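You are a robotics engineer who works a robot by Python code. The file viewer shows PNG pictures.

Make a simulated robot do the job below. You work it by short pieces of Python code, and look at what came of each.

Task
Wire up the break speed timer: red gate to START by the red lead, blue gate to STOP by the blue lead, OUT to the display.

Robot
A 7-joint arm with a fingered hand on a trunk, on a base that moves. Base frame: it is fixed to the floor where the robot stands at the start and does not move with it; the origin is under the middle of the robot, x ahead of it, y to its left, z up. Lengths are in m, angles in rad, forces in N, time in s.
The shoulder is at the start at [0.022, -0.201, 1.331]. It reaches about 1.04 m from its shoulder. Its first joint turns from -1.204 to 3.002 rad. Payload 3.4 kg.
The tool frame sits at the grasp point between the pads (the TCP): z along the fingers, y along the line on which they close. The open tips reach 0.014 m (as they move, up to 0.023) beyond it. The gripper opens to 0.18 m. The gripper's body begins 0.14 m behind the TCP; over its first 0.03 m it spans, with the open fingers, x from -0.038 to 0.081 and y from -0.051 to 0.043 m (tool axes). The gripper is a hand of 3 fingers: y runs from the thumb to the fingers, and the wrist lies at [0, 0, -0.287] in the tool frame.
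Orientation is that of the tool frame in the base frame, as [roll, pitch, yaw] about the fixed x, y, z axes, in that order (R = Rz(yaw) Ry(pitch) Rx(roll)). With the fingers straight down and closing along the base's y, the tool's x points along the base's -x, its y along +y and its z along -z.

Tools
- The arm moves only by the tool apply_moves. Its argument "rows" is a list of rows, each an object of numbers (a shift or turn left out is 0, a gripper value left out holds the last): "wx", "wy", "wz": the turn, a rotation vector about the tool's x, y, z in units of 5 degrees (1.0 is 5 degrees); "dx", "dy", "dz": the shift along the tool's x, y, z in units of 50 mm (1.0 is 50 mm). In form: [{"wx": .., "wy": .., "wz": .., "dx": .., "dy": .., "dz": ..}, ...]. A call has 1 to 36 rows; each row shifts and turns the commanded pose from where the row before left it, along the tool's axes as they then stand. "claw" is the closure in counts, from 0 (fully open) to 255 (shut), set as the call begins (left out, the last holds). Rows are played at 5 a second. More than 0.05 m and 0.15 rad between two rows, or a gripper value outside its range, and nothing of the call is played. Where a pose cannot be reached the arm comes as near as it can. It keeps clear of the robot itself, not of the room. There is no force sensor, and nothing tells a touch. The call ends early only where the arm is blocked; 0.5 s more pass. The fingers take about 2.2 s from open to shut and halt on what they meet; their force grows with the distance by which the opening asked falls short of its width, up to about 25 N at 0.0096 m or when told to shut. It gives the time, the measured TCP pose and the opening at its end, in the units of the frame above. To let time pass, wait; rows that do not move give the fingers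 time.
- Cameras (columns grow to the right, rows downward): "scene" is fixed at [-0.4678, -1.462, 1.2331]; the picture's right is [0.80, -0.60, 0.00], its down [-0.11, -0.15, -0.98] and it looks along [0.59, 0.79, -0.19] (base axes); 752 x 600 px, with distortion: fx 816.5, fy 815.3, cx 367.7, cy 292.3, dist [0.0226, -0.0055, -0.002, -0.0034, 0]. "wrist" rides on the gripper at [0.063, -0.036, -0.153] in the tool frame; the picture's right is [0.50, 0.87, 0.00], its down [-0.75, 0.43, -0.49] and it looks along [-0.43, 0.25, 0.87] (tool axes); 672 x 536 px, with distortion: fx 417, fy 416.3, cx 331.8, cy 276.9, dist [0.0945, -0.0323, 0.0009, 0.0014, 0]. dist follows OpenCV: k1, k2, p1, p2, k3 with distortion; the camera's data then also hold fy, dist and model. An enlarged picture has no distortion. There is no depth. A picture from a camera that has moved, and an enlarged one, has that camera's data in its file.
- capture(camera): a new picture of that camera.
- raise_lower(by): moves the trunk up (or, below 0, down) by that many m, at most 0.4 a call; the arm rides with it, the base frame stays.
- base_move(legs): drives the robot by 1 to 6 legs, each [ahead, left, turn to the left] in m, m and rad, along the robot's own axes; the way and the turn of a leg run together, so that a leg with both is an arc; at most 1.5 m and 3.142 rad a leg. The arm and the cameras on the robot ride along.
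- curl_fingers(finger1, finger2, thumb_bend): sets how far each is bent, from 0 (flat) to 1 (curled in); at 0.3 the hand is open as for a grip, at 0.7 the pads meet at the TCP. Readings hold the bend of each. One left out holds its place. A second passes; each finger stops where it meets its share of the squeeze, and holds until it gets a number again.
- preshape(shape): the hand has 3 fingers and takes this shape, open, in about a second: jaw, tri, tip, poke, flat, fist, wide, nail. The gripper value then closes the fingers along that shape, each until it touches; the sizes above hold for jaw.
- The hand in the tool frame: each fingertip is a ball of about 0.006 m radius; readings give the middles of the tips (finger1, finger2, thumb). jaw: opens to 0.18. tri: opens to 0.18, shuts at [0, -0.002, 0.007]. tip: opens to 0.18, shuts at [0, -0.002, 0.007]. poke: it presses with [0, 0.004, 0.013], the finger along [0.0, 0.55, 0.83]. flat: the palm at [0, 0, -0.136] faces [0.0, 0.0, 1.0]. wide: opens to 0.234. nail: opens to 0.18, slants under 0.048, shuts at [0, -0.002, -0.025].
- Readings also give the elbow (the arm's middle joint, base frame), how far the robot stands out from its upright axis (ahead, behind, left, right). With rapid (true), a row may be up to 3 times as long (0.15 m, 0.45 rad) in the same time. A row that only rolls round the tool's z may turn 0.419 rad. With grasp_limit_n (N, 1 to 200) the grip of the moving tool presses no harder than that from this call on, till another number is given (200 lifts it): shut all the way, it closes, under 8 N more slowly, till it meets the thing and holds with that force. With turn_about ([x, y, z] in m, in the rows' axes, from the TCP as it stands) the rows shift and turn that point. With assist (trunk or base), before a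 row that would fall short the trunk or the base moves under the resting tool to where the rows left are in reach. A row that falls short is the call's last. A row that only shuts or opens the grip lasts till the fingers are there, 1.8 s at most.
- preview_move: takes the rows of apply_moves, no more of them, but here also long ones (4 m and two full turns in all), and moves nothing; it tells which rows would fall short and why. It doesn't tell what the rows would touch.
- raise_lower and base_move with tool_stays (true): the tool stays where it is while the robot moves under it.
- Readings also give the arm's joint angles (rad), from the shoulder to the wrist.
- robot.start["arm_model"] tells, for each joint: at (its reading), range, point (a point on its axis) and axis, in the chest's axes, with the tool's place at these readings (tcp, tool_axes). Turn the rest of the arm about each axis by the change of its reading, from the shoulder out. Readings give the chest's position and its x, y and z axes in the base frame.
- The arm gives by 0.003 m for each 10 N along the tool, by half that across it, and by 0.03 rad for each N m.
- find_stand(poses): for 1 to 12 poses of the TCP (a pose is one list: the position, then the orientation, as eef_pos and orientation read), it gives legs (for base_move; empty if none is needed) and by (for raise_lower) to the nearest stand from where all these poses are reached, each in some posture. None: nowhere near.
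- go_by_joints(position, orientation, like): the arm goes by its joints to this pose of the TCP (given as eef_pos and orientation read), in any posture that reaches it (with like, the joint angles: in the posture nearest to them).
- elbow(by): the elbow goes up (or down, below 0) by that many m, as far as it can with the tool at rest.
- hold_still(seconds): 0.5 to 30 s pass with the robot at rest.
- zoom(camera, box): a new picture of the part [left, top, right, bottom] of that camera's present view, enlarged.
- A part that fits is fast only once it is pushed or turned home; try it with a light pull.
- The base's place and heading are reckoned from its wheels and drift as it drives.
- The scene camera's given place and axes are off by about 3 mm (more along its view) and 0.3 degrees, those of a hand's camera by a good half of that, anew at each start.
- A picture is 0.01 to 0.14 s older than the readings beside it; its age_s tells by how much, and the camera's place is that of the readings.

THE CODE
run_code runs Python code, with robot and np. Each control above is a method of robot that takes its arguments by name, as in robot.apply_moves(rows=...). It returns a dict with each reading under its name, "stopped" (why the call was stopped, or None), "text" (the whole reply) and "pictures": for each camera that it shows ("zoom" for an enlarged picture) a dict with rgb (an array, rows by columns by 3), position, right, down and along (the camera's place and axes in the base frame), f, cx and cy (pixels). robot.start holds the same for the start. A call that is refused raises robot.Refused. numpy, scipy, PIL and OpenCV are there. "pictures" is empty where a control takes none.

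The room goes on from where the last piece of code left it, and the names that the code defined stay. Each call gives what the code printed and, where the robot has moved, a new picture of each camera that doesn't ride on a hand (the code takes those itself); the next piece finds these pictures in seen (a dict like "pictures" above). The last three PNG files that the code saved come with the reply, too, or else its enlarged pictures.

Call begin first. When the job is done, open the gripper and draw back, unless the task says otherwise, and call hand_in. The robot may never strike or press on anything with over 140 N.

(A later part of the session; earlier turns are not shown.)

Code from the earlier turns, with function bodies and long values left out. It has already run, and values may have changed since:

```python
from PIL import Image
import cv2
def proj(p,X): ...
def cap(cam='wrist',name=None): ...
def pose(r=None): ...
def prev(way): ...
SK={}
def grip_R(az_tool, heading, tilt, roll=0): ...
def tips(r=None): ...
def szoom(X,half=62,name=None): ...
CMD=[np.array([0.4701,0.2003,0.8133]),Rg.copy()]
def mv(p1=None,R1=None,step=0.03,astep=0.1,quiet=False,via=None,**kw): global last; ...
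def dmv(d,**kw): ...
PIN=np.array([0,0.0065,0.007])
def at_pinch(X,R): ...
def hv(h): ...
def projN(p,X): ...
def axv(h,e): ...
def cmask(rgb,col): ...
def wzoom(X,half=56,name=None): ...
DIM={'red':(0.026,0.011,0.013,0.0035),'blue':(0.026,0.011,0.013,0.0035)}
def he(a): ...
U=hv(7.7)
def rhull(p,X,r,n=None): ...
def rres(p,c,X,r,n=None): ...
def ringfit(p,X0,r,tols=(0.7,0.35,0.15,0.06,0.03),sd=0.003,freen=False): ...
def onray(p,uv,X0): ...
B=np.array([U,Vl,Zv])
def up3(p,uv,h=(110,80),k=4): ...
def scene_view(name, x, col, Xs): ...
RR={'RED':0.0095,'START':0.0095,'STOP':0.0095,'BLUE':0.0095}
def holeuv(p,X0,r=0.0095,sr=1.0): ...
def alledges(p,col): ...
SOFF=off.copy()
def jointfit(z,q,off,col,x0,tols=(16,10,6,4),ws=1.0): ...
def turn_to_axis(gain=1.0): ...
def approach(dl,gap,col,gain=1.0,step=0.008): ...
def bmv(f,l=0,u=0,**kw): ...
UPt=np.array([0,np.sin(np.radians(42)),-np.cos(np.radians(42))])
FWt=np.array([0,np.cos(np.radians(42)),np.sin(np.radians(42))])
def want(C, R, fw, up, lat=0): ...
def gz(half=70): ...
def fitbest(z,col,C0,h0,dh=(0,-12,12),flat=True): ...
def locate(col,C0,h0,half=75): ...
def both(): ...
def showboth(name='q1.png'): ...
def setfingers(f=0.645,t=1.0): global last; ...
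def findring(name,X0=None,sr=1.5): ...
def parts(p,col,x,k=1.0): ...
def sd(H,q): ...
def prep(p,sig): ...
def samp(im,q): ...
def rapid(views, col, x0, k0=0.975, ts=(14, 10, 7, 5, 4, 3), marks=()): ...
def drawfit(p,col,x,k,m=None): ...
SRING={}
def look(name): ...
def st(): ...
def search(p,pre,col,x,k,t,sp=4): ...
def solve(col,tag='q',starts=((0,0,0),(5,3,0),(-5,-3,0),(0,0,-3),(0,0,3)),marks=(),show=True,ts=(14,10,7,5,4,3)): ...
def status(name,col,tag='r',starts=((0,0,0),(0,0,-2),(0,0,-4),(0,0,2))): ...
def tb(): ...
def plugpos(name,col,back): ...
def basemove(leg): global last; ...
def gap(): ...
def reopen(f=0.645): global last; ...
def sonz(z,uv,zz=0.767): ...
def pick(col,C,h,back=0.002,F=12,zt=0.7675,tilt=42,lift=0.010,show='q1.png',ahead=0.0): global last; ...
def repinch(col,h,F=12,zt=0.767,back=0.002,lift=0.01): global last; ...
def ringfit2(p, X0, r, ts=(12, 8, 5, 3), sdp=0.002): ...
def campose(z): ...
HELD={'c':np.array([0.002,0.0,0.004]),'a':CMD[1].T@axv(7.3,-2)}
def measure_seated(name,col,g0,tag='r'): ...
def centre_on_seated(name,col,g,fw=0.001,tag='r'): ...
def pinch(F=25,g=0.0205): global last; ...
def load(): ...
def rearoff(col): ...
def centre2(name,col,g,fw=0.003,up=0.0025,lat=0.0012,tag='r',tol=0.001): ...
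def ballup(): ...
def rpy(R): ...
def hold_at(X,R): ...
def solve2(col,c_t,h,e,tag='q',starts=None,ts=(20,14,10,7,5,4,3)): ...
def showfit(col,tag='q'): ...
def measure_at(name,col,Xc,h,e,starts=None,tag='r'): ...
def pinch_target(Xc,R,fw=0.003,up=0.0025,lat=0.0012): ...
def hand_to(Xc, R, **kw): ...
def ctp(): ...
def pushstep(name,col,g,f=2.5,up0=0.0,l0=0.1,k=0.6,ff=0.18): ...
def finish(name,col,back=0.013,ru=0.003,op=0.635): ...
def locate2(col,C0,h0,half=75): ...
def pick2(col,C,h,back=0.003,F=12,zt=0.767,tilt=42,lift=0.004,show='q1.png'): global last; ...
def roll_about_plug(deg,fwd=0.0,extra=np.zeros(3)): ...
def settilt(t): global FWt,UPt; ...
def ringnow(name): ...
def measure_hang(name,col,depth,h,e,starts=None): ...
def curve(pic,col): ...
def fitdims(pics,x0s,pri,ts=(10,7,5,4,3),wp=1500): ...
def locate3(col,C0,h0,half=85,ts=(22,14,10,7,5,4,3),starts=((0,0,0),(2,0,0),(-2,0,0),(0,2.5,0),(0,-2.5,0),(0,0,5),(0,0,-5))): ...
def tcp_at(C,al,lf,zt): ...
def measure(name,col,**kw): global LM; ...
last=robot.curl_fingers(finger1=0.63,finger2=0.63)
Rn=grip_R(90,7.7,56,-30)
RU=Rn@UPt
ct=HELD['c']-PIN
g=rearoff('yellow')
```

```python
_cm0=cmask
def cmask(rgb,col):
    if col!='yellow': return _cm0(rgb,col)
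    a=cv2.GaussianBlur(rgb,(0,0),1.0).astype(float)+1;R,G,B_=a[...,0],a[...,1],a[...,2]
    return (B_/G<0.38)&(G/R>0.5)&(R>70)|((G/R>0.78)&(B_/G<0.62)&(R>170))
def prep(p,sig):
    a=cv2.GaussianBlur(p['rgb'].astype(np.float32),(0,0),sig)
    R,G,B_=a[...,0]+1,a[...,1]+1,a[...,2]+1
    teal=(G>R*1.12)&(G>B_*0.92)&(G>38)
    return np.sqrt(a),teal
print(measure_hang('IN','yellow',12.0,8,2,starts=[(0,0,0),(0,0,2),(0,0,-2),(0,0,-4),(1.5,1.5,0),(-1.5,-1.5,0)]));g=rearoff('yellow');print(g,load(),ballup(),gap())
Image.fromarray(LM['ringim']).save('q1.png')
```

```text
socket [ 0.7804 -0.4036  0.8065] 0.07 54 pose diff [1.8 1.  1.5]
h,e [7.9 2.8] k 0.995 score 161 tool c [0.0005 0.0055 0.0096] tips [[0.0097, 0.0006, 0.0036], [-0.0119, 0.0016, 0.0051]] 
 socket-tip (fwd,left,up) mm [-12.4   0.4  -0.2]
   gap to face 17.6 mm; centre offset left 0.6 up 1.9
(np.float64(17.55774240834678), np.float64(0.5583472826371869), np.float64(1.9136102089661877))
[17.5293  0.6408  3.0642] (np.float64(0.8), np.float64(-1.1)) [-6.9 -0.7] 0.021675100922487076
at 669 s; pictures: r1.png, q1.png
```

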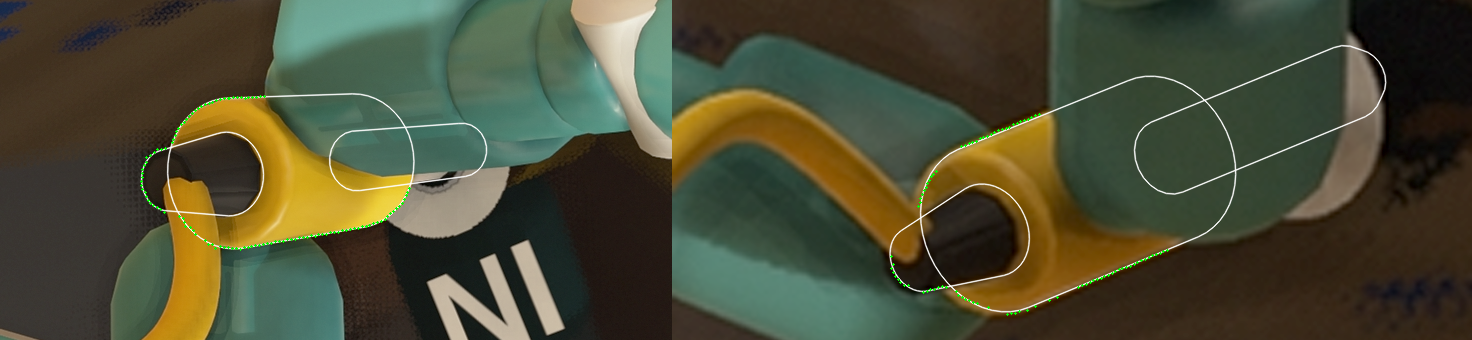

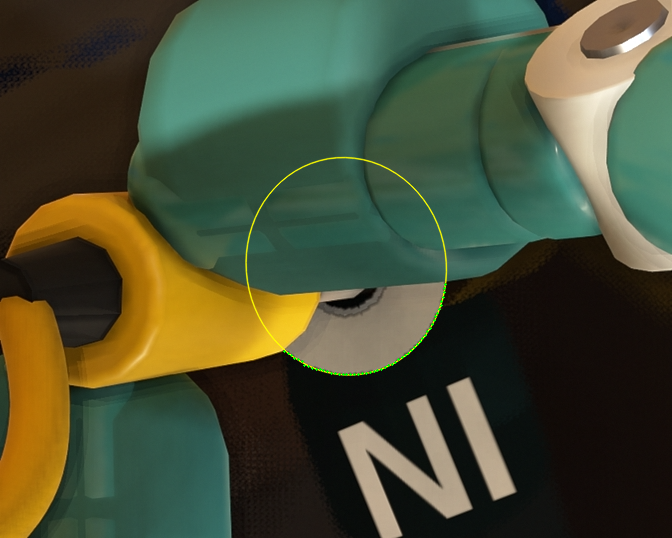

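```python
def facemap(z,X,l=(-16,16),u=(6,32),ppm=10):
    ll,uu=np.meshgrid(np.arange(l[1],l[0],-1/ppm),np.arange(u[1],u[0],-1/ppm))
    P_=X+(ll[...,None]*B[1]+uu[...,None]*B[2])/1000
    uv=projN(z,P_.reshape(-1,3)).reshape(ll.shape+(2,))
    return samp(z['rgb'].min(-1).astype(np.float32),uv)
TEMPL={}
def settempl(name,Xs,l=(-9,9),u=(12,26)):
    z=wzoom(Xs+B[2]*0.018,60);TEMPL[name]=(facemap(z,Xs,l,u),l,u);return TEMPL[name][0]
def ring_by_letters(name):
    T,l,u=TEMPL[name];z=wzoom(SK[name]+B[2]*0.018,60);m=5
    I=facemap(z,SK[name],(l[0]-m,l[1]+m),(u[0]-m,u[1]+m))
    c=cv2.matchTemplate(I,T,cv2.TM_CCOEFF_NORMED);y,x=np.unravel_index(c.argmax(),c.shape)
    return SK[name]+(B[1]*(m-x/10)+B[2]*(m-y/10))/1000,c.max()
T=settempl('IN',LM['Xs']);print(ring_by_letters('IN'),LM['Xs'])
Image.fromarray(T.astype(np.uint8)).save('q3.png')
def ringnow(name):
    if name in TEMPL:
        X,c=ring_by_letters(name)
        if c>0.7: return X
        print('letters weak',c)
    zr=wzoom(SK[name],60)
    try:
        X_,i2,r,n=ringfit2(zr,SK[name],RR[name],ts=(30,16,8,5,3),sdp=0.0003)
        if n>30 and r<0.7 and np.linalg.norm(X_-SK[name])<0.004: return X_
    except Exception: pass
    print('ring not seen');return SK[name].copy()
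def measure(name,col,**kw):
    global LM
    big=col=='yellow'
    p,R=campose(cap());c0=p+R@HELD['c']
    z=wzoom(c0+R@HELD['a']*(0.008 if big else 0.004),78 if big else 70)
    p,R=campose(z);c0=p+R@HELD['c'];h0,e0=he(R@HELD['a'])
    Xs=ringnow(name);off=SRING[name]-Xs
    s=szoom(SK[name]-U*0.02+SOFF)
    q=up3(s,(proj(s,SRING[name])+proj(s,c0+off-R@HELD['a']*0.023))/2+[4,0])
    LM=dict(x0=np.r_[c0,h0,e0],Xs=Xs,z=z,q=q,off=off,s=s,pose=(p,R))
    print('socket',Xs)
    return solve(col,**kw)
def pushstep(name,col,g,f=2.5,up0=0.0,l0=0.1,k=0.6,ff=0.18,cl=1.8):
    d=U*f/1000+RU*ff/1000*f+B[1]*np.clip(g[1]-l0,-cl,cl)*0.001*k+B[2]*np.clip(g[2]+up0,-cl,cl)*0.001*k
    dmv(d,step=0.002,quiet=True)
    p,R=campose(cap());L=DIM[col][0]
    HELD['c']=R.T@(ringnow(name)-U*(L/2+max(g[0]-min(f,2)*0.6,0)/1000)-p);HELD['a']=R.T@U
    status(name,col,'r',starts=((0,0,0),(0,2,0),(0,0,-1.5),(0,0,1.5),(0,0,3),(2,0,1)))
    g2=rearoff(col)
    print('   REAR',np.round(g2,1),'LOAD',load(),'grip',round(gap()*1000,1),'balls',ballup(),'thumb',round((tips()[2]-SK[name])@U*1000,1),'j',last['joint angles'][4:]);return g2
g=pushstep('IN','yellow',g,f=0.5,k=0.75,cl=3)
for i in range(3):
    g=pushstep('IN','yellow',g,f=2.5,k=0.7,ff=0.22)
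    if gap()<0.019 or g[0]<0.6 or max(abs(g[1]),abs(g[2]))>3 or load()[0]>8:break
```

```text
(array([ 0.7802, -0.4036,  0.8064]), np.float32(0.9958046)) [ 0.7804 -0.4036  0.8065]
socket [ 0.7803 -0.404   0.8055]
h,e [7.6 1.5] k 0.994 score 159 tool c [0.0012 0.004  0.0094] tips [[0.0099, -0.0006, 0.0029], [-0.0107, 0.0011, 0.006]] 
 socket-tip (fwd,left,up) mm [-12.7   0.5   0.1]
   gap to face 17.3 mm; centre offset left 0.5 up 1.2
   REAR [17.3  0.4  1.8] LOAD (np.float64(-0.4), np.float64(-1.7)) grip 20.9 balls [-6.2 -0.4] thumb -42.6 j [-0.728, -0.26, 1.735]
socket [ 0.7804 -0.4051  0.8066]
h,e [7.1 0.6] k 0.998 score 166 tool c [0.0012 0.0022 0.0092] tips [[0.0104, -0.002, 0.0034], [-0.0107, -0.0016, 0.0044]] 
 socket-tip (fwd,left,up) mm [-12.9   0.6   0.3]
   gap to face 17.1 mm; centre offset left 0.1 up 0.7
   REAR [17.1 -0.1  1. ] LOAD (np.float64(1.5), np.float64(-0.5)) grip 21.1 balls [-6.7 -0.4] thumb -42.0 j [-0.705, -0.265, 1.714]
socket [ 0.7803 -0.4043  0.8056]
h,e [ 6.4 -0.6] k 0.989 score 161 tool c [0.0016 0.0017 0.0082] tips [[0.0104, -0.002, 0.0034], [-0.0107, -0.0016, 0.0044]] 
 socket-tip (fwd,left,up) mm [-14.8   0.5   0.1]
   gap to face 15.2 mm; centre offset left -0.4 up -0.3
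   REAR [15.1 -1.  -0.5] LOAD (np.float64(1.8), np.float64(-1.2)) grip 21.1 balls [-5.5 -0.5] thumb -39.7 j [-0.693, -0.267, 1.703]
socket [ 0.7802 -0.4034  0.8074]
h,e [ 6.6 -0.6] k 0.992 score 164 tool c [0.0015 0.0019 0.0086] tips [[0.0104, -0.002, 0.0034], [-0.0107, -0.0016, 0.0044]] 
 socket-tip (fwd,left,up) mm [-16.6   0.5   0.2]
   gap to face 13.4 mm; centre offset left -0.3 up -0.3
   REAR [13.4 -0.8 -0.5] LOAD (np.float64(1.3), np.float64(0.0)) grip 21.1 balls [-5.9 -0.4] thumb -36.7 j [-0.691, -0.264, 1.702]
at 672 s; pictures: scene, q3.png, r1.png
```

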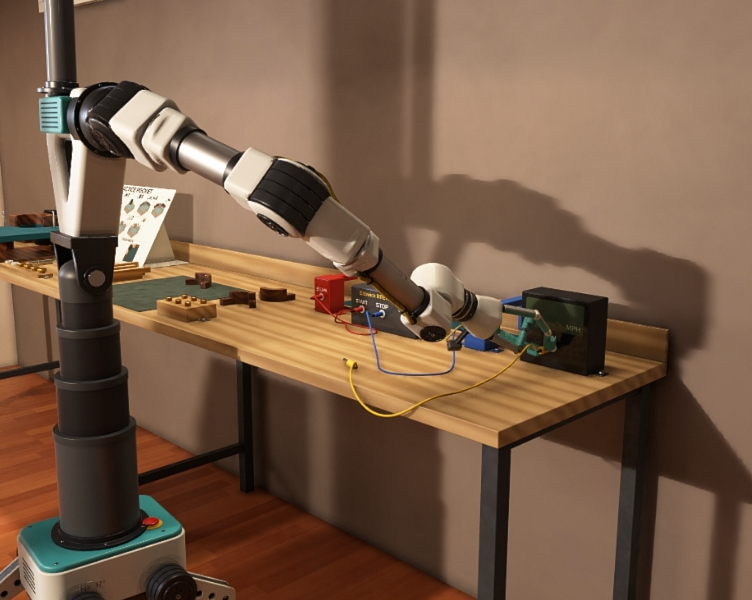

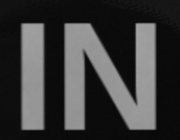

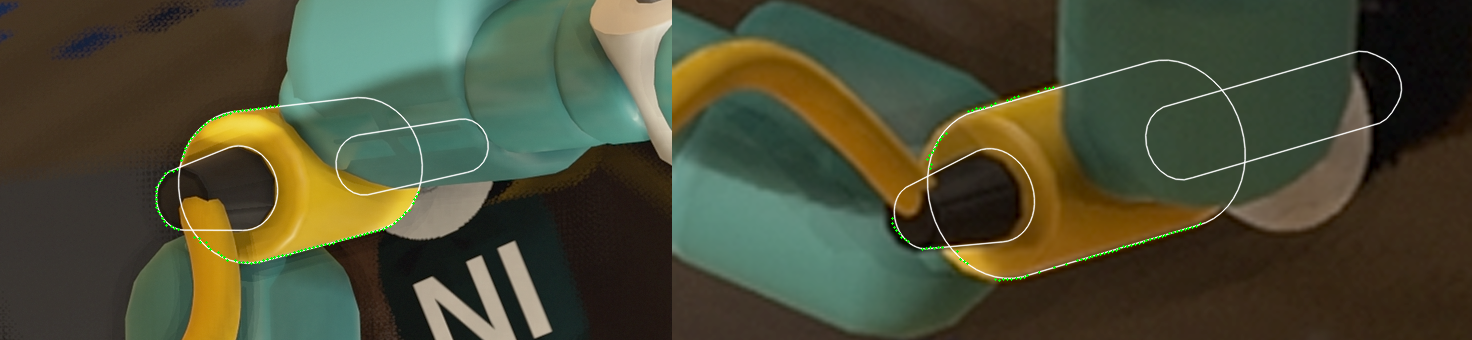

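```python
for i in range(7):
    g=pushstep('IN','yellow',g,f=2.5,k=0.7,ff=0.12,l0=0.0)
    if gap()<0.019 or g[0]<0.6 or max(abs(g[1]),abs(g[2]))>3 or load()[0]>8 or (tips()[2]-SK['IN'])@U>-0.012:break
```

```text
socket [ 0.7802 -0.4036  0.8071]
h,e [ 6.9 -0.2] k 0.99 score 167 tool c [0.0017 0.0016 0.0078] tips [[0.0104, -0.002, 0.0034], [-0.0107, -0.0016, 0.0044]] 
 socket-tip (fwd,left,up) mm [-18.1   0.4   0.2]
   gap to face 11.9 mm; centre offset left -0.3 up -0.0
   REAR [11.9 -0.6 -0.1] LOAD (np.float64(1.6), np.float64(0.2)) grip 21.1 balls [-5.1 -0.7] thumb -34.5 j [-0.689, -0.26, 1.7]
socket [ 0.78   -0.4021  0.8068]
h,e [8.1 0.1] k 0.987 score 166 tool c [0.002  0.0008 0.0068] tips [[0.0106, -0.0031, 0.0018], [-0.0107, -0.0016, 0.0047]] 
 socket-tip (fwd,left,up) mm [-19.5   0.5   0. ]
   gap to face 10.5 mm; centre offset left 0.8 up 0.1
   REAR [10.5  1.   0.1] LOAD (np.float64(2.0), np.float64(0.0)) grip 21.5 balls [-4.7 -0.6] thumb -32.3 j [-0.684, -0.257, 1.695]
socket [ 0.7802 -0.4032  0.8064]
h,e [7.7 0.6] k 0.993 score 168 tool c [ 0.0014 -0.      0.0073] tips [[0.0106, -0.0031, 0.0018], [-0.0107, -0.003, 0.0032]] 
 socket-tip (fwd,left,up) mm [-19.9   0.6   0.1]
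   gap to face 10.1 mm; centre offset left 0.6 up 0.5
   REAR [10.1  0.6  0.8] LOAD (np.float64(4.5), np.float64(2.0)) grip 21.3 balls [-5.6  0.2] thumb -32.4 j [-0.672, -0.258, 1.684]
socket [ 0.7803 -0.404   0.8065]
h,e [ 8.3 -0. ] k 0.995 score 179 tool c [ 0.0014 -0.0013  0.007 ] tips [[0.011, -0.0049, 0.0023], [-0.0107, -0.004, 0.0028]] 
 socket-tip (fwd,left,up) mm [-20.6   0.4   0.2]
   gap to face 9.4 mm; centre offset left 0.8 up 0.2
   REAR [9.4 1.1 0.2] LOAD (np.float64(3.8), np.float64(2.9)) grip 21.7 balls [-5.4 -0.1] thumb -29.2 j [-0.656, -0.26, 1.672]
socket [ 0.7804 -0.405   0.806 ]
h,e [7.8 0.1] k 0.998 score 175 tool c [ 0.0011 -0.0021  0.007 ] tips [[0.0101, -0.0052, 0.0007], [-0.011, -0.0055, 0.0028]] 
 socket-tip (fwd,left,up) mm [-21.1   0.3   0.2]
   gap to face 8.9 mm; centre offset left 0.4 up 0.3
   REAR [8.9 0.5 0.4] LOAD (np.float64(4.9), np.float64(4.4)) grip 21.2 balls [-6.1  0.3] thumb -27.7 j [-0.639, -0.264, 1.658]
socket [ 0.7802 -0.4034  0.8061]
h,e [ 7.3 -0. ] k 0.987 score 158 tool c [ 0.0015 -0.0026  0.0057] tips [[0.0101, -0.0052, 0.0007], [-0.011, -0.0055, 0.0028]] 
 socket-tip (fwd,left,up) mm [-23.8   0.2   0.1]
   gap to face 6.2 mm; centre offset left -0.1 up 0.1
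   REAR [ 6.2 -0.2  0. ] LOAD (np.float64(4.2), np.float64(2.9)) grip 21.2 balls [-4.9 -0.1] thumb -24.5 j [-0.632, -0.264, 1.651]
socket [ 0.7802 -0.4034  0.8061]
h,e [ 7.6 -0.7] k 0.988 score 169 tool c [ 0.0016 -0.0026  0.0058] tips [[0.0104, -0.0055, 0.0004], [-0.011, -0.0055, 0.0028]] 
 socket-tip (fwd,left,up) mm [-26.9   0.1   0.2]
   gap to face 3.1 mm; centre offset left 0.0 up -0.4
   REAR [ 3.1 -0.  -0.7] LOAD (np.float64(4.1), np.float64(2.4)) grip 21.5 balls [-5.1 -0. ] thumb -22.0 j [-0.627, -0.262, 1.646]
at 677 s; pictures: scene, r1.png
```

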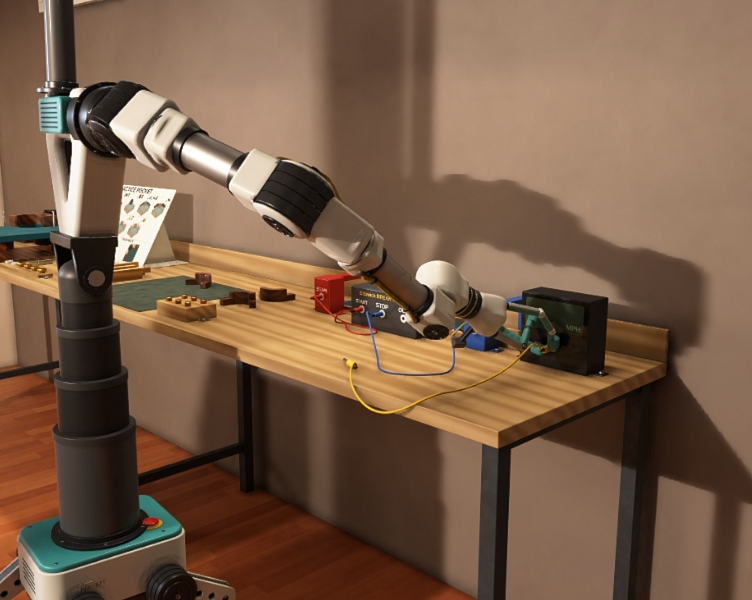

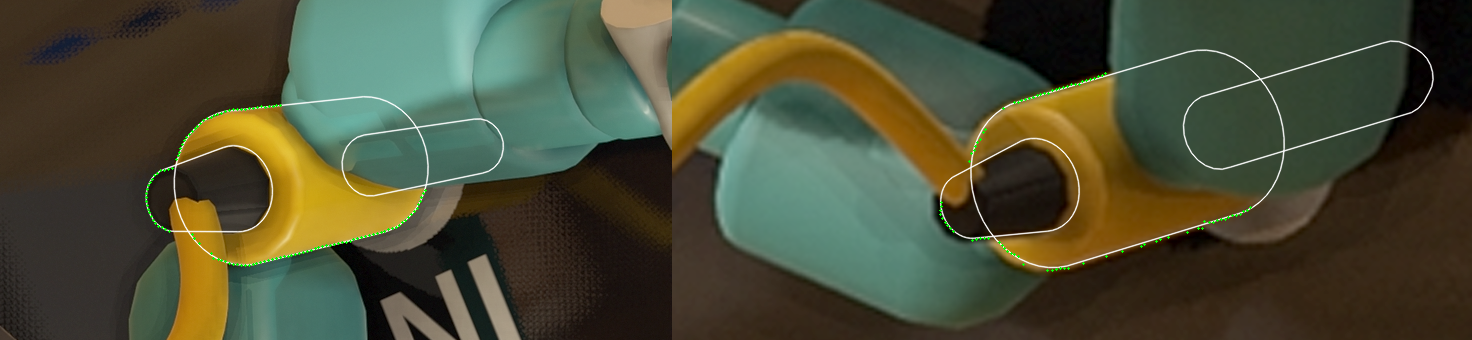

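```python
for i in range(4):
    g0=g.copy();g=pushstep('IN','yellow',g,f=2.0,k=0.7,ff=0.1,l0=0.0)
    if gap()<0.019 or (g[0]<0.8 and g0[0]-g[0]<0.4) or max(abs(g[1]),abs(g[2]))>3 or load()[0]>8 or (tips()[2]-SK['IN'])@U>-0.012:break
```

```text
socket [ 0.7802 -0.4032  0.8071]
h,e [ 7.2 -0.6] k 0.988 score 162 tool c [ 0.0016 -0.0027  0.0057] tips [[0.0104, -0.0055, 0.0004], [-0.011, -0.0055, 0.0028]] 
 socket-tip (fwd,left,up) mm [-29.6   0.4   0.2]
   gap to face 0.4 mm; centre offset left -0.0 up -0.2
   REAR [ 0.4 -0.3 -0.5] LOAD (np.float64(2.3), np.float64(1.5)) grip 21.5 balls [-5.  -0.1] thumb -18.2 j [-0.623, -0.26, 1.642]
socket [ 0.7801 -0.4025  0.8065]
h,e [ 7.  -0.3] k 0.986 score 157 tool c [ 0.0017 -0.003   0.0052] tips [[0.0104, -0.0055, 0.0004], [-0.011, -0.0055, 0.0028]] 
 socket-tip (fwd,left,up) mm [-30.5   0.3   0.1]
   gap to face -0.5 mm; centre offset left -0.3 up -0.1
   REAR [-0.5 -0.6 -0.2] LOAD (np.float64(4.0), np.float64(2.0)) grip 21.5 balls [-4.4 -0.1] thumb -17.8 j [-0.616, -0.258, 1.637]
socket [ 0.7803 -0.4044  0.8063]
h,e [ 7.6 -0. ] k 0.989 score 171 tool c [ 0.0014 -0.0031  0.0053] tips [[0.0104, -0.0055, 0.0004], [-0.0106, -0.0063, 0.0025]] 
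 socket-tip (fwd,left,up) mm [-30.5  -0.    0.1]
   gap to face -0.5 mm; centre offset left -0.1 up 0.0
   REAR [-0.5 -0.1  0. ] LOAD (np.float64(6.0), np.float64(4.1)) grip 21.1 balls [-4.8 -0.2] thumb -17.9 j [-0.616, -0.255, 1.637]
at 680 s; pictures: scene, r1.png
```

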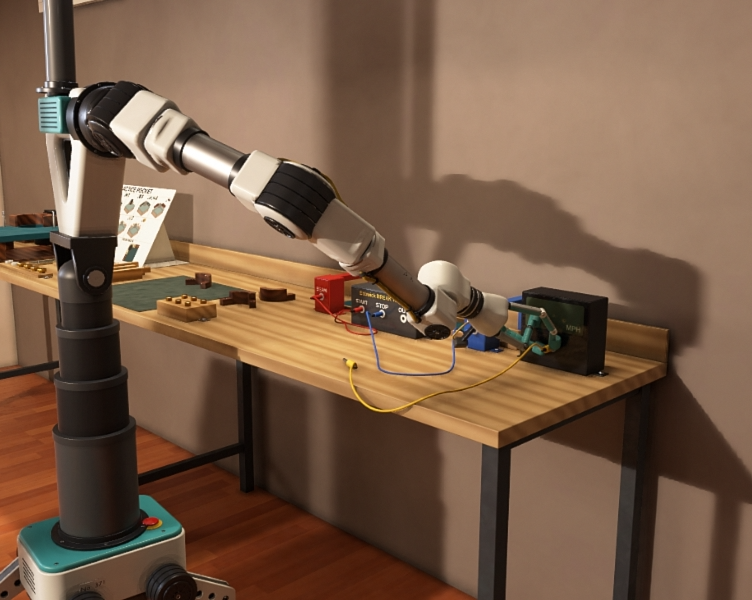

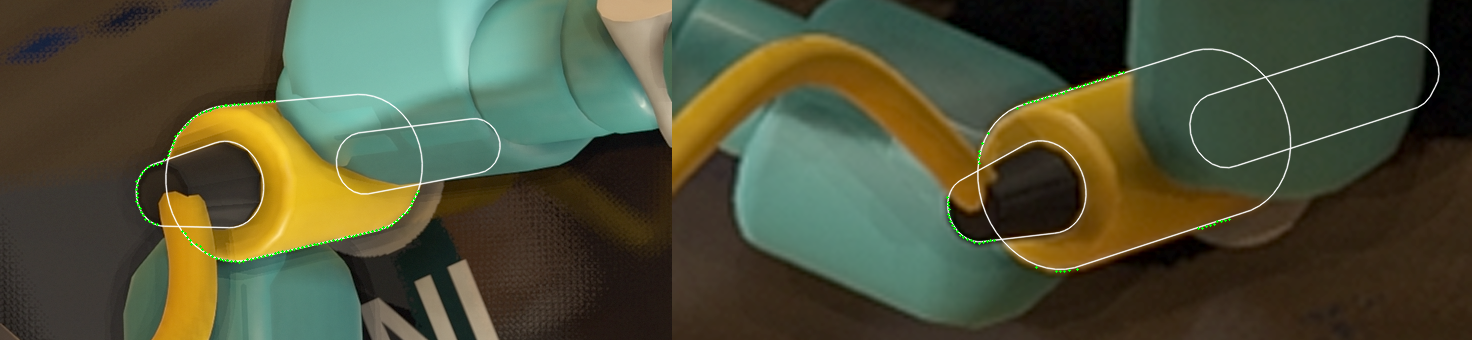

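```python
def measure_seated(name,col,g0,tag='r'):
    p,R=campose(cap());L=DIM[col][0];HELD['c']=R.T@(ringnow(name)-U*(L/2+g0/1000)-p);HELD['a']=R.T@U
    return status(name,col,tag,starts=((0,0,0),(0,2,0),(0,0,-2),(0,0,2)))
finish('IN','yellow',back=0.0135,ru=0.0045,op=0.62)
dmv(-U*0.002+RU*0.03,step=0.008)
dmv(-U*0.01+np.array([0,0,0.07]),step=0.015)
s=szoom(np.array([0.60,-0.27,0.78]),130,'q2.png')
```

```text
at [ 0.7568 -0.4072  0.8075] err [ 0.9  0.5 -0.2] ang [ 0.14  0.06 -0.21] t 681.3
   tips [[0.0097, -0.0006, 0.0026], [-0.0114, -0.0008, 0.006]] [0.7, 0.69, 1.0]
socket [ 0.7804 -0.4047  0.8068]
h,e [ 7.7 -0.1] k 0.992 score 168 tool c [0.0011 0.0031 0.0094] tips [[0.0097, -0.0006, 0.0026], [-0.0114, -0.0008, 0.006]] 
 socket-tip (fwd,left,up) mm [-30.4  -0.1   0.2]
   gap to face -0.4 mm; centre offset left -0.2 up 0.2
PULL (np.float64(-1.0), np.float64(-2.4)) [-0.4266 -0.1762  0.136 ]
[0.62, 0.62, 1.0] [[0.02, 0.0127, 0.0082], [-0.0206, 0.0115, 0.0088], [0.0001, 0.0544, -0.038]]
socket [ 0.7803 -0.4042  0.8073]
h,e [ 7.2 -0.1] k 0.991 score 226 tool c [0.0012 0.0041 0.0096] tips [[0.02, 0.0127, 0.0082], [-0.0206, 0.0115, 0.0088]] 
 socket-tip (fwd,left,up) mm [-30.4   0.4   0.1]
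   gap to face -0.4 mm; centre offset left 0.0 up 0.0
FREE (np.float64(0.1), np.float64(-1.7)) [-0.4422 -0.2009 -0.0122]
at [ 0.753  -0.3936  0.8325] err [ 1.1 -0.5 -1.2] ang [ 0.26  0.02 -0.18] t 687.9
at [ 0.7427 -0.3956  0.9029] err [ 0.7 -1.1 -0.8] ang [ 0.26  0.02 -0.06] t 689.5
at 689 s; pictures: scene, r1.png, q2.png
```

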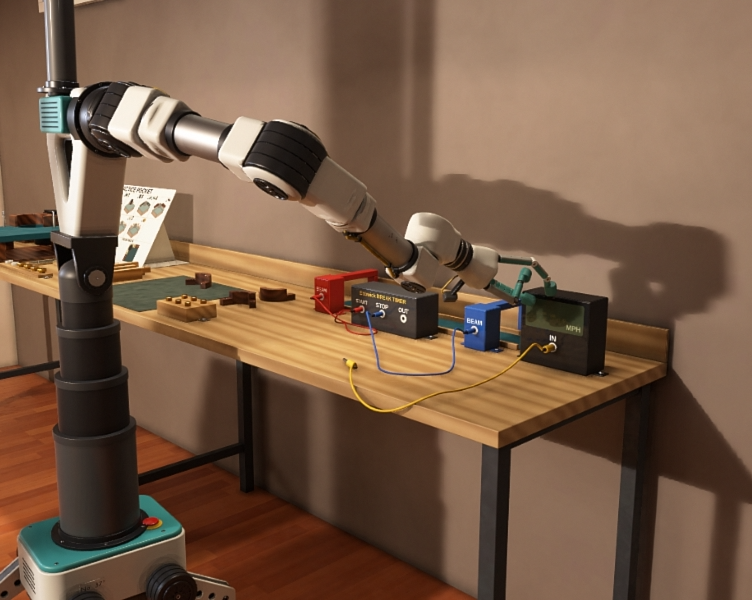

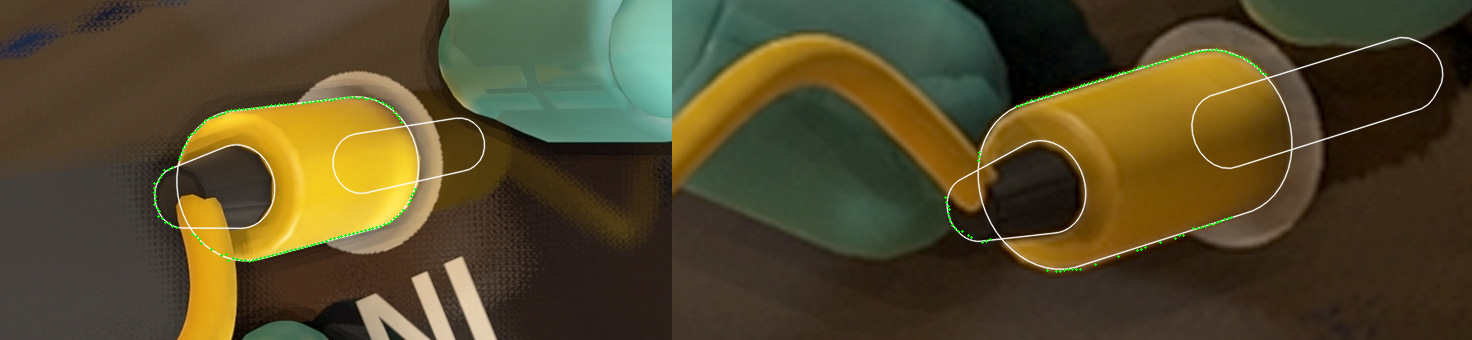

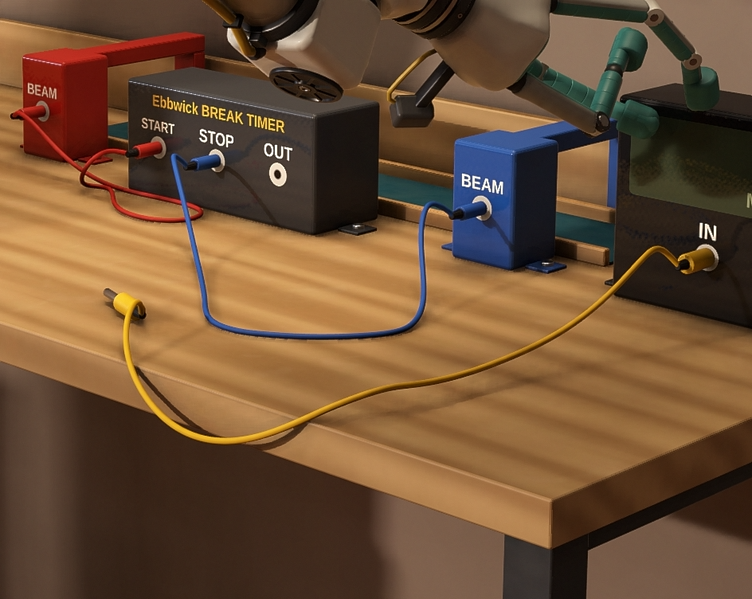

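```python
settilt(42)
Cy=np.array([0.459,-0.1597,0.7686]);hy=79.5;Rp=grip_R(90,hy,42);a_=hv(hy);l_=hv(hy+90)
R1=grip_R(90,10,48,-20);R2=grip_R(90,45,42,-8)
way=[(at_pinch([0.68,-0.39,0.92],R1),R1),(at_pinch([0.57,-0.27,0.91],R2),R2),(at_pinch(Cy+[0,0,0.12],Rp),Rp)]
prev(way+[(at_pinch(Cy,Rp),Rp)])
mv(way[-1][0],way[-1][1],via=way[:-1],step=0.02,astep=0.09)
mv(at_pinch(Cy+a_*0.015+[0,0,0.05],Rp),Rp,step=0.015);print(last['joint angles'],last['elbow'])
setfingers(0.63,1.0)
x,ct,im1=locate3('yellow',Cy,hy)
Image.fromarray(np.hstack([im1[:536],cap()['rgb']])).save('q1.png')
s=szoom(Cy+[0,-0.02,0.02],62,'q2.png')
```

```text
every row is in reach
fingertips at the last pose, as now bent (base frame): [[0.44, -0.151, 0.77], [0.48, -0.159, 0.77], [0.46, -0.154, 0.833]]
at [ 0.4582 -0.1687  0.8907] err [0.9 0.4 1.2] ang [ 0.21  0.02 -0.31] t 694.2
at [ 0.4614 -0.1539  0.8187] err [ 1.4  0.4 -0.8] ang [ 0.21  0.02 -0.31] t 696.6
[1.134, 1.522, -1.56, 1.953, 2.159, -0.824, -1.361] [0.1191, -0.4062, 1.2272]
[0.63, 0.63, 1.0] [[0.0202, 0.0108, 0.0072], [-0.0198, 0.0109, 0.0084], [0.0001, 0.0544, -0.038]]
plug [ 0.4574 -0.1589  0.7685 78.3286] k 0.988 score 214 | lat 4.2 fw -16.6 up -49.7
at 698 s; pictures: scene, q1.png, q2.png
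```

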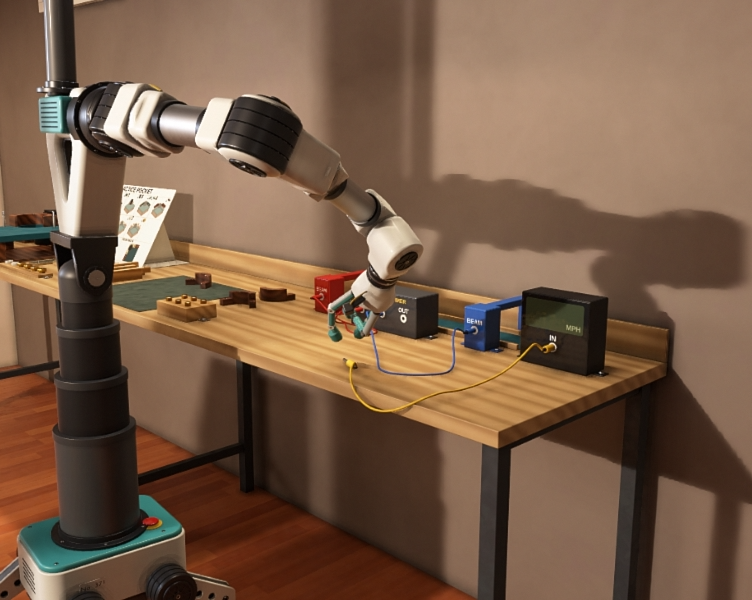

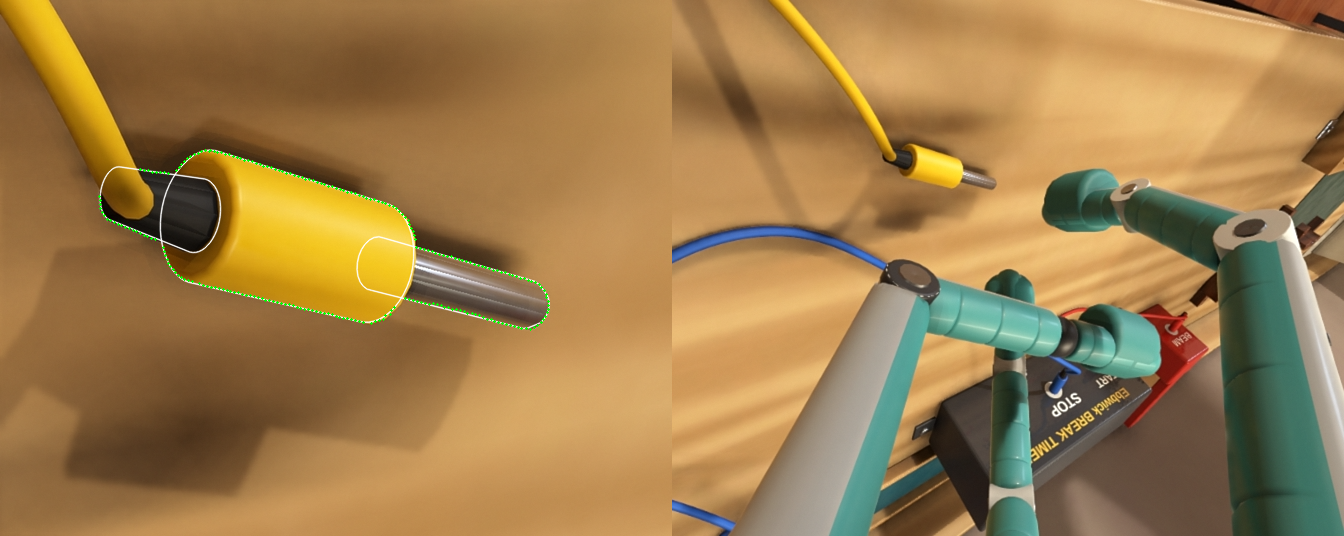

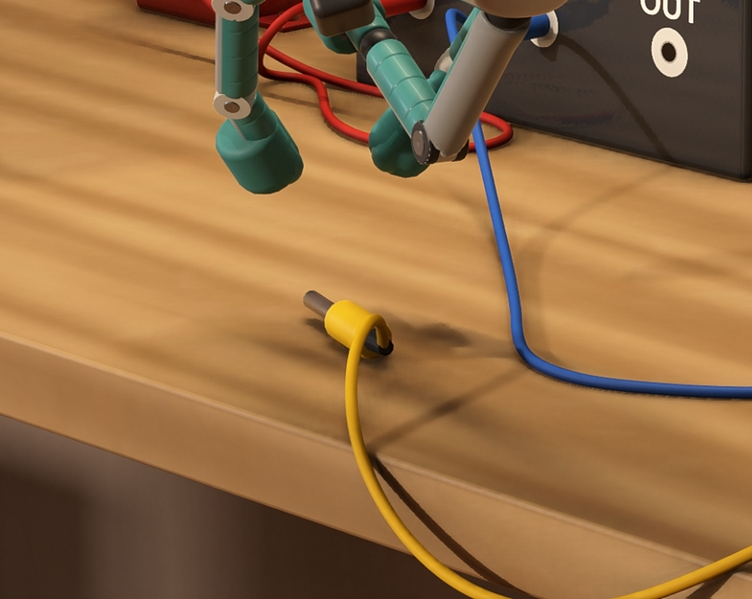

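```python
Cy=x[:3].copy();hy=x[3]+0.5;Rp=grip_R(90,hy,42);a_=hv(hy);l_=hv(hy+90)
mv(at_pinch(Cy+a_*0.014+[0,0,0.02],Rp),Rp,step=0.01)
x,ct,im1=locate3('yellow',Cy,hy);Cy=x[:3].copy()
e=pose()[0]-CMD[0]
mv(tcp_at(Cy,0.012,-0.0008,0.7695)-e*0.6,step=0.005)
mv(tcp_at(Cy,-0.002,-0.0008,0.7672)-e*0.6,step=0.004);print(tips()[:2,2])
x,ct,im2=locate3('yellow',Cy,hy)
Image.fromarray(np.hstack([im1,im2])).save('q1.png')
s=szoom(Cy+[0,-0.01,0.01],45,'q2.png')
```

```text
at [ 0.4588 -0.155   0.7886] err [ 0.6 -0.5 -0.8] ang [ 0.2  -0.04  0.02] t 699.7
plug [ 0.4577 -0.1598  0.7685 78.2557] k 0.988 score 214 | lat 2.0 fw -15.8 up -19.9
at [ 0.4595 -0.1568  0.7687] err [ 0.9  0.4 -1.3] ang [ 0.2  -0.04  0.02] t 701.0
at [ 0.4581 -0.171   0.7669] err [ 2.2 -0.  -0.8] ang [ 0.2  -0.04  0.02] t 702.2
[0.7688 0.768 ]
plug [ 0.4588 -0.1581  0.7685 78.3576] k 0.994 score 178 | lat 4.3 fw 1.5 up 1.6
at 702 s; pictures: scene, q1.png, q2.png
```

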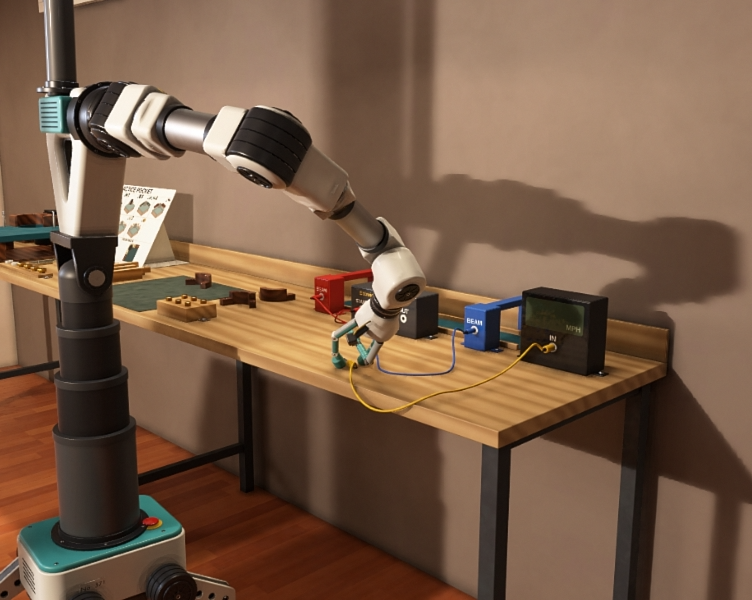

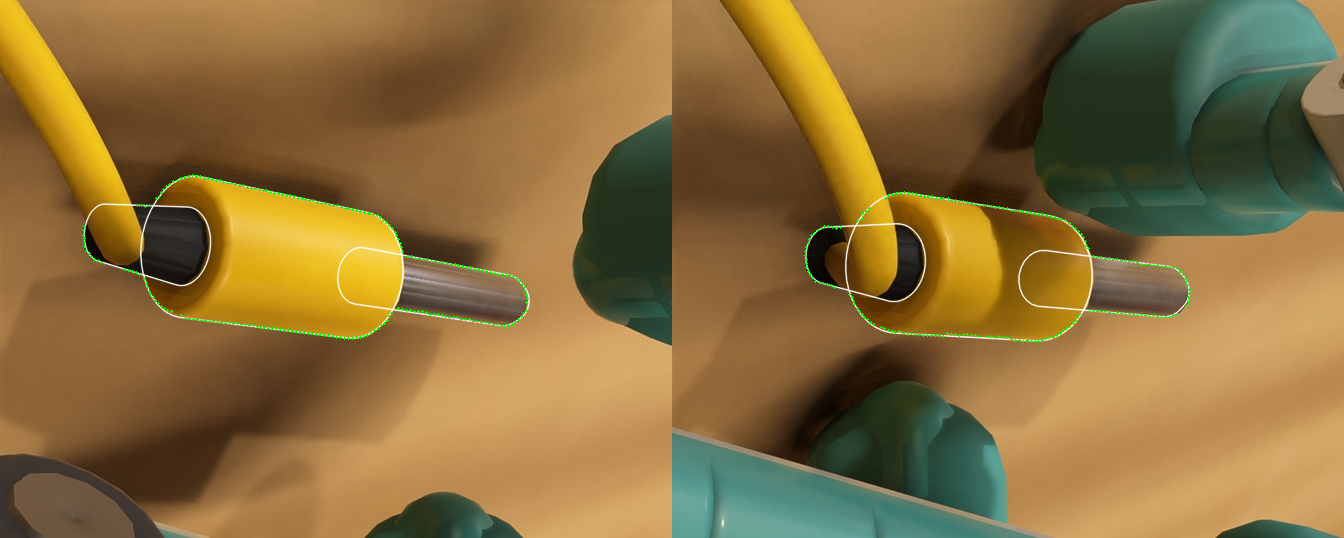

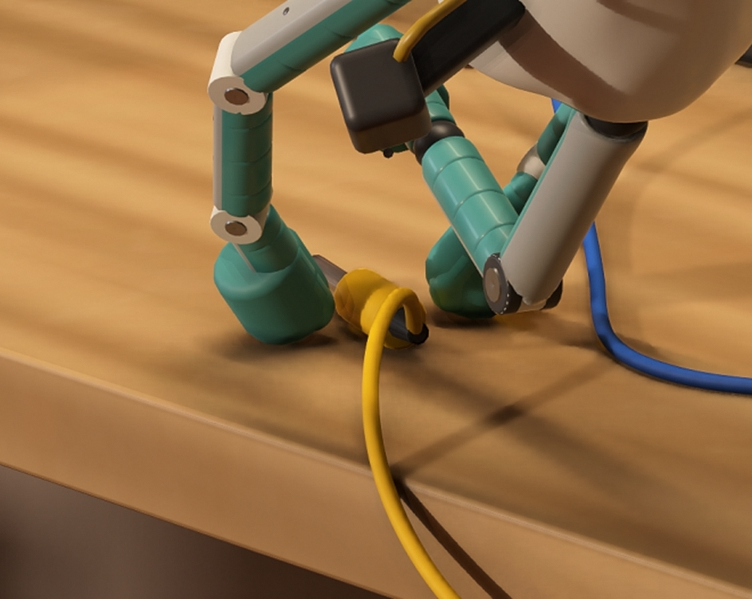

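```python
dmv(l_*0.0035+[0,0,-0.0004],step=0.002);print(tips()[:2,2])
x,ct,im2=locate3('yellow',x[:3],hy)
if abs(ct[0]-0.0008)>0.0015: dmv(l_*(ct[0]-0.0008),step=0.002);print(tips()[:2,2])
last=robot.apply_moves(rows=[{}],grasp_limit_n=14)
for i in range(3):
    last=robot.curl_fingers(finger1=0.75,finger2=0.75);st();print(gap())
    if gap()<0.0238:break
ims=[];ss_=[];both()
dmv([0,0,0.010],step=0.003);st();print(gap());both();showboth()
```

```text
at [ 0.4545 -0.1715  0.7662] err [ 2.1 -1.2 -1.1] ang [ 0.2  -0.04  0.02] t 703.0
[0.7681 0.7673]
plug [ 0.4567 -0.1579  0.7685 78.2744] k 0.994 score 199 | lat 0.6 fw 1.8 up 1.9
   tips [[0.0115, 0.0046, 0.0056], [-0.0106, 0.0048, 0.0053]] [0.68, 0.68, 1.0]
0.022102940980783532
at [ 0.4529 -0.1681  0.7754] err [ 0.5  2.2 -1.9] ang [0.35 0.11 0.14] t 705.6
   tips [[0.0111, 0.0035, 0.0043], [-0.0107, 0.0028, 0.0047]] [0.68, 0.68, 1.0]
0.021814903162746334
at 706 s; pictures: scene, q1.png
```

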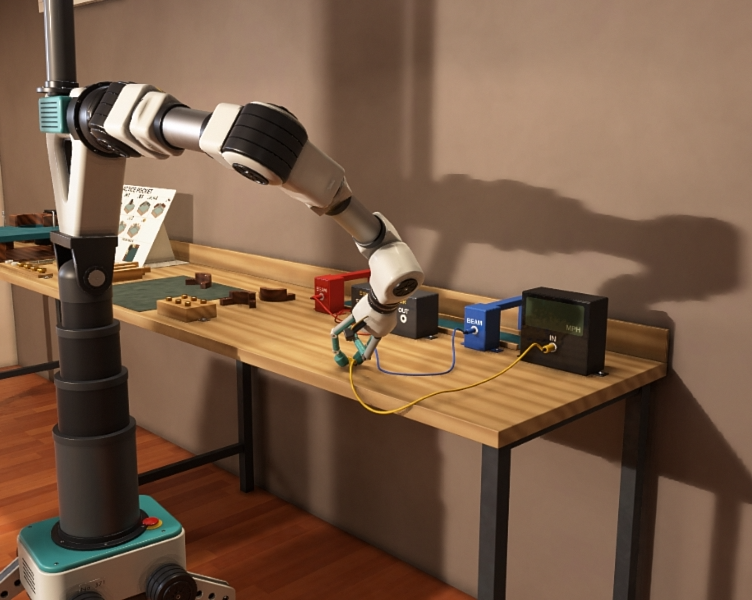

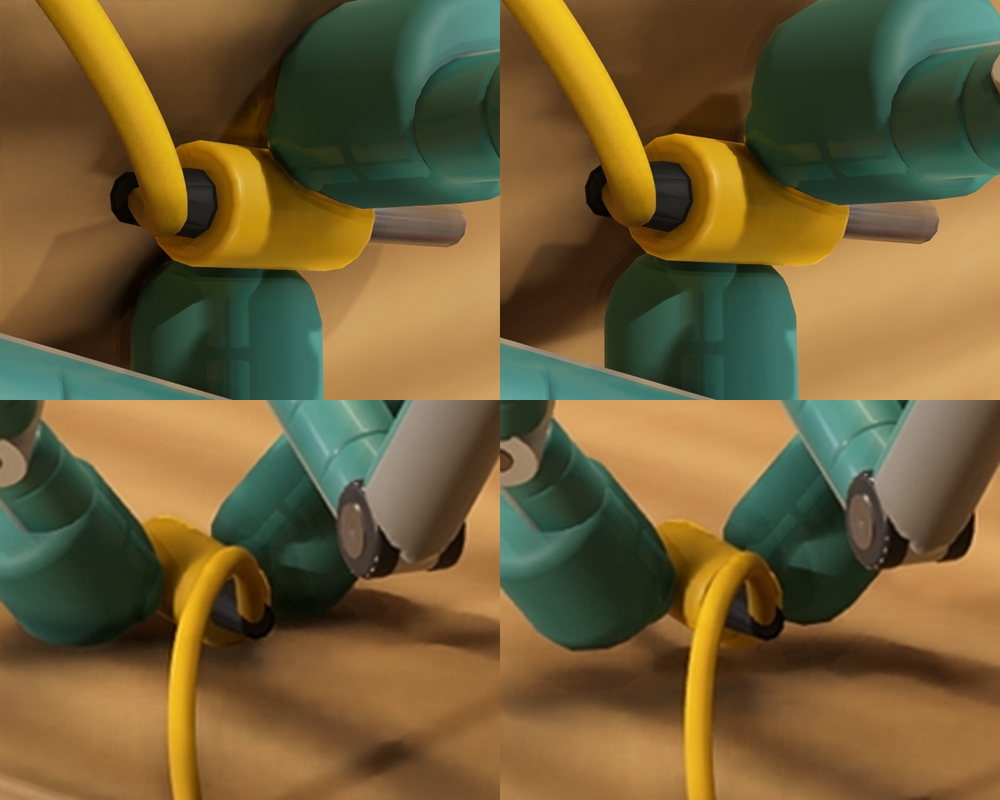

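```python
HELD['c']=np.array([0.001,0.003,0.006]);HELD['a']=FWt+np.array([0.001,0,0])
SK['OUT']=np.array([0.6995,-0.027,0.8063])
way=[]
for h,ro,X in [(79,0,[0.458,-0.155,0.82]),(50,0,[0.53,-0.10,0.84]),(7.7,-20,SK['OUT']-U*0.09+[0,0,0.022])]:
    R=grip_R(90,h,42,ro);way.append((hold_at(X,R),R))
prev(way+[(hold_at(SK['OUT']-U*0.01,grip_R(90,7.7,52,-20)),grip_R(90,7.7,52,-20))])
pics=[]
for w in way:
    mv(w[0],w[1],step=0.008,astep=0.07);print(gap(),last['joint angles'],last['elbow'])
    pics.append(szoom(np.array([0.57,-0.14,0.80]),110)['rgb'])
    if gap()<0.019:break
Image.fromarray(np.hstack(pics[-2:])).save('q1.png')
Image.fromarray(cap()['rgb']).save('q2.png')
```

```text
every row is in reach
fingertips at the last pose, as now bent (base frame): [[0.689, -0.021, 0.806], [0.691, -0.042, 0.812], [0.684, -0.009, 0.871]]
at [ 0.4589 -0.1621  0.8223] err [ 1.1 -0.8 -0.2] ang [ 0.29  0.12 -0.04] t 707.2
0.021814903162746334 [1.091, 1.539, -1.511, 1.95, 2.171, -0.834, -1.37] [0.1149, -0.4096, 1.233]
at [ 0.5275 -0.1052  0.8432] err [0.7 0.2 0.7] ang [ 0.34  0.09 -0.03] t 710.4
0.020809853435332024 [1.014, 1.524, -1.559, 2.236, 1.278, -0.417, -0.15] [0.1189, -0.4085, 1.2231]
at [ 0.6042 -0.0396  0.8314] err [0.1 0.4 0.5] ang [ 0.17  0.05 -0.08] t 713.4
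0.020809853435332024 [0.888, 0.948, -1.609, 2.206, 0.044, -1.431, 1.248] [0.2618, -0.3191, 1.0865]
at 713 s; pictures: scene, q1.png, q2.png
```

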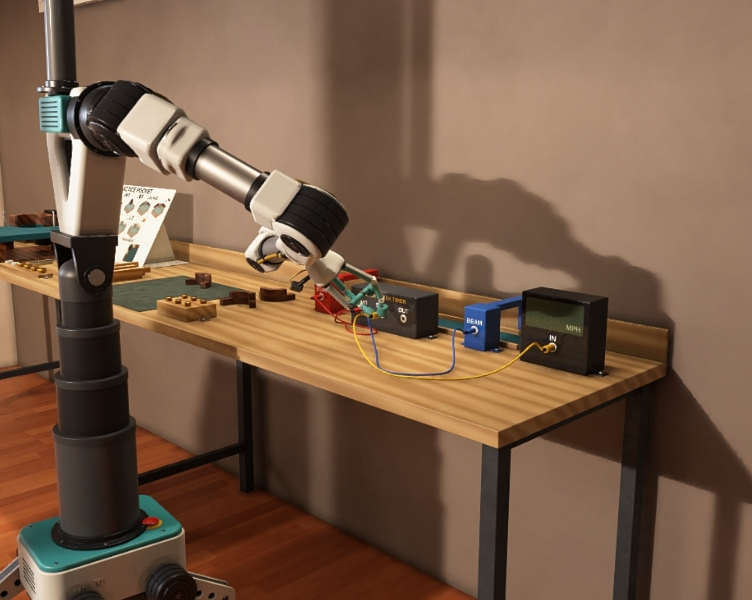

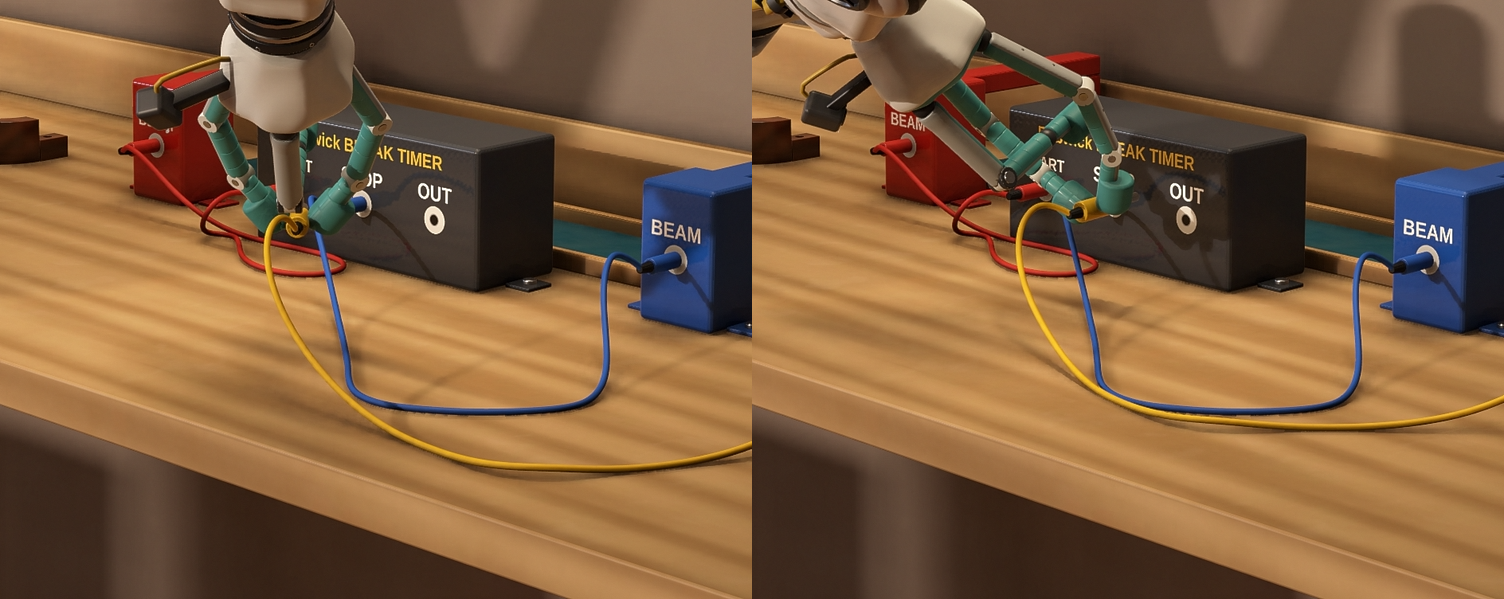

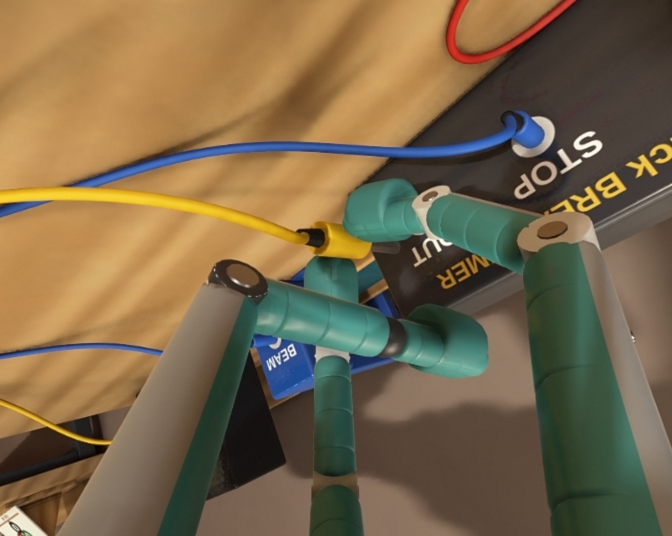

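```python
mv(hold_at(SK['OUT']-U*0.062,CMD[1]),step=0.006)
X,im=findring('OUT',sr=1.0)
X2,i2,r,n=ringfit2(wzoom(X,60),X,RR['OUT'],ts=(30,16,8,5,3),sdp=0.002);print(X2,r,n)
Image.fromarray(im).save('q3.png')
if np.linalg.norm(X-SK['OUT'])<0.012: SK['OUT']=(X+X2)/2 if r<0.7 else X.copy()
HELD['c']=np.array([0.001,0.002,0.006]);HELD['a']=CMD[1].T@axv(9,3)
dl=measure('OUT','yellow',starts=((0,0,0),(0,5,0),(0,-5,0),(5,0,0),(-5,0,0),(0,0,-3),(0,0,3),(5,5,0)));print(ballup());showfit('yellow')
```

```text
at [ 0.6332 -0.036   0.8083] err [ 1.3  0.2 -0.6] ang [ 0.17  0.05 -0.19] t 715.4
OUT [ 0.7013 -0.0261  0.8061] moved [ 1.8  0.9 -0.2] 0.29 280
[ 0.6983 -0.0253  0.807 ] 0.3250351785971475 87
socket [ 0.6988 -0.0254  0.8069]
h,e [9.1 2.2] k 0.981 score 273 tool c [0.0023 0.0031 0.0044] tips [[0.0101, 0.0033, 0.0043], [-0.0107, 0.0028, 0.0047]] 
 socket-tip (fwd,left,up) mm [16.  -2.1 -2.8]
[ 0.  -0.1]
at 715 s; pictures: scene, q3.png, q1.png, q2.png
```

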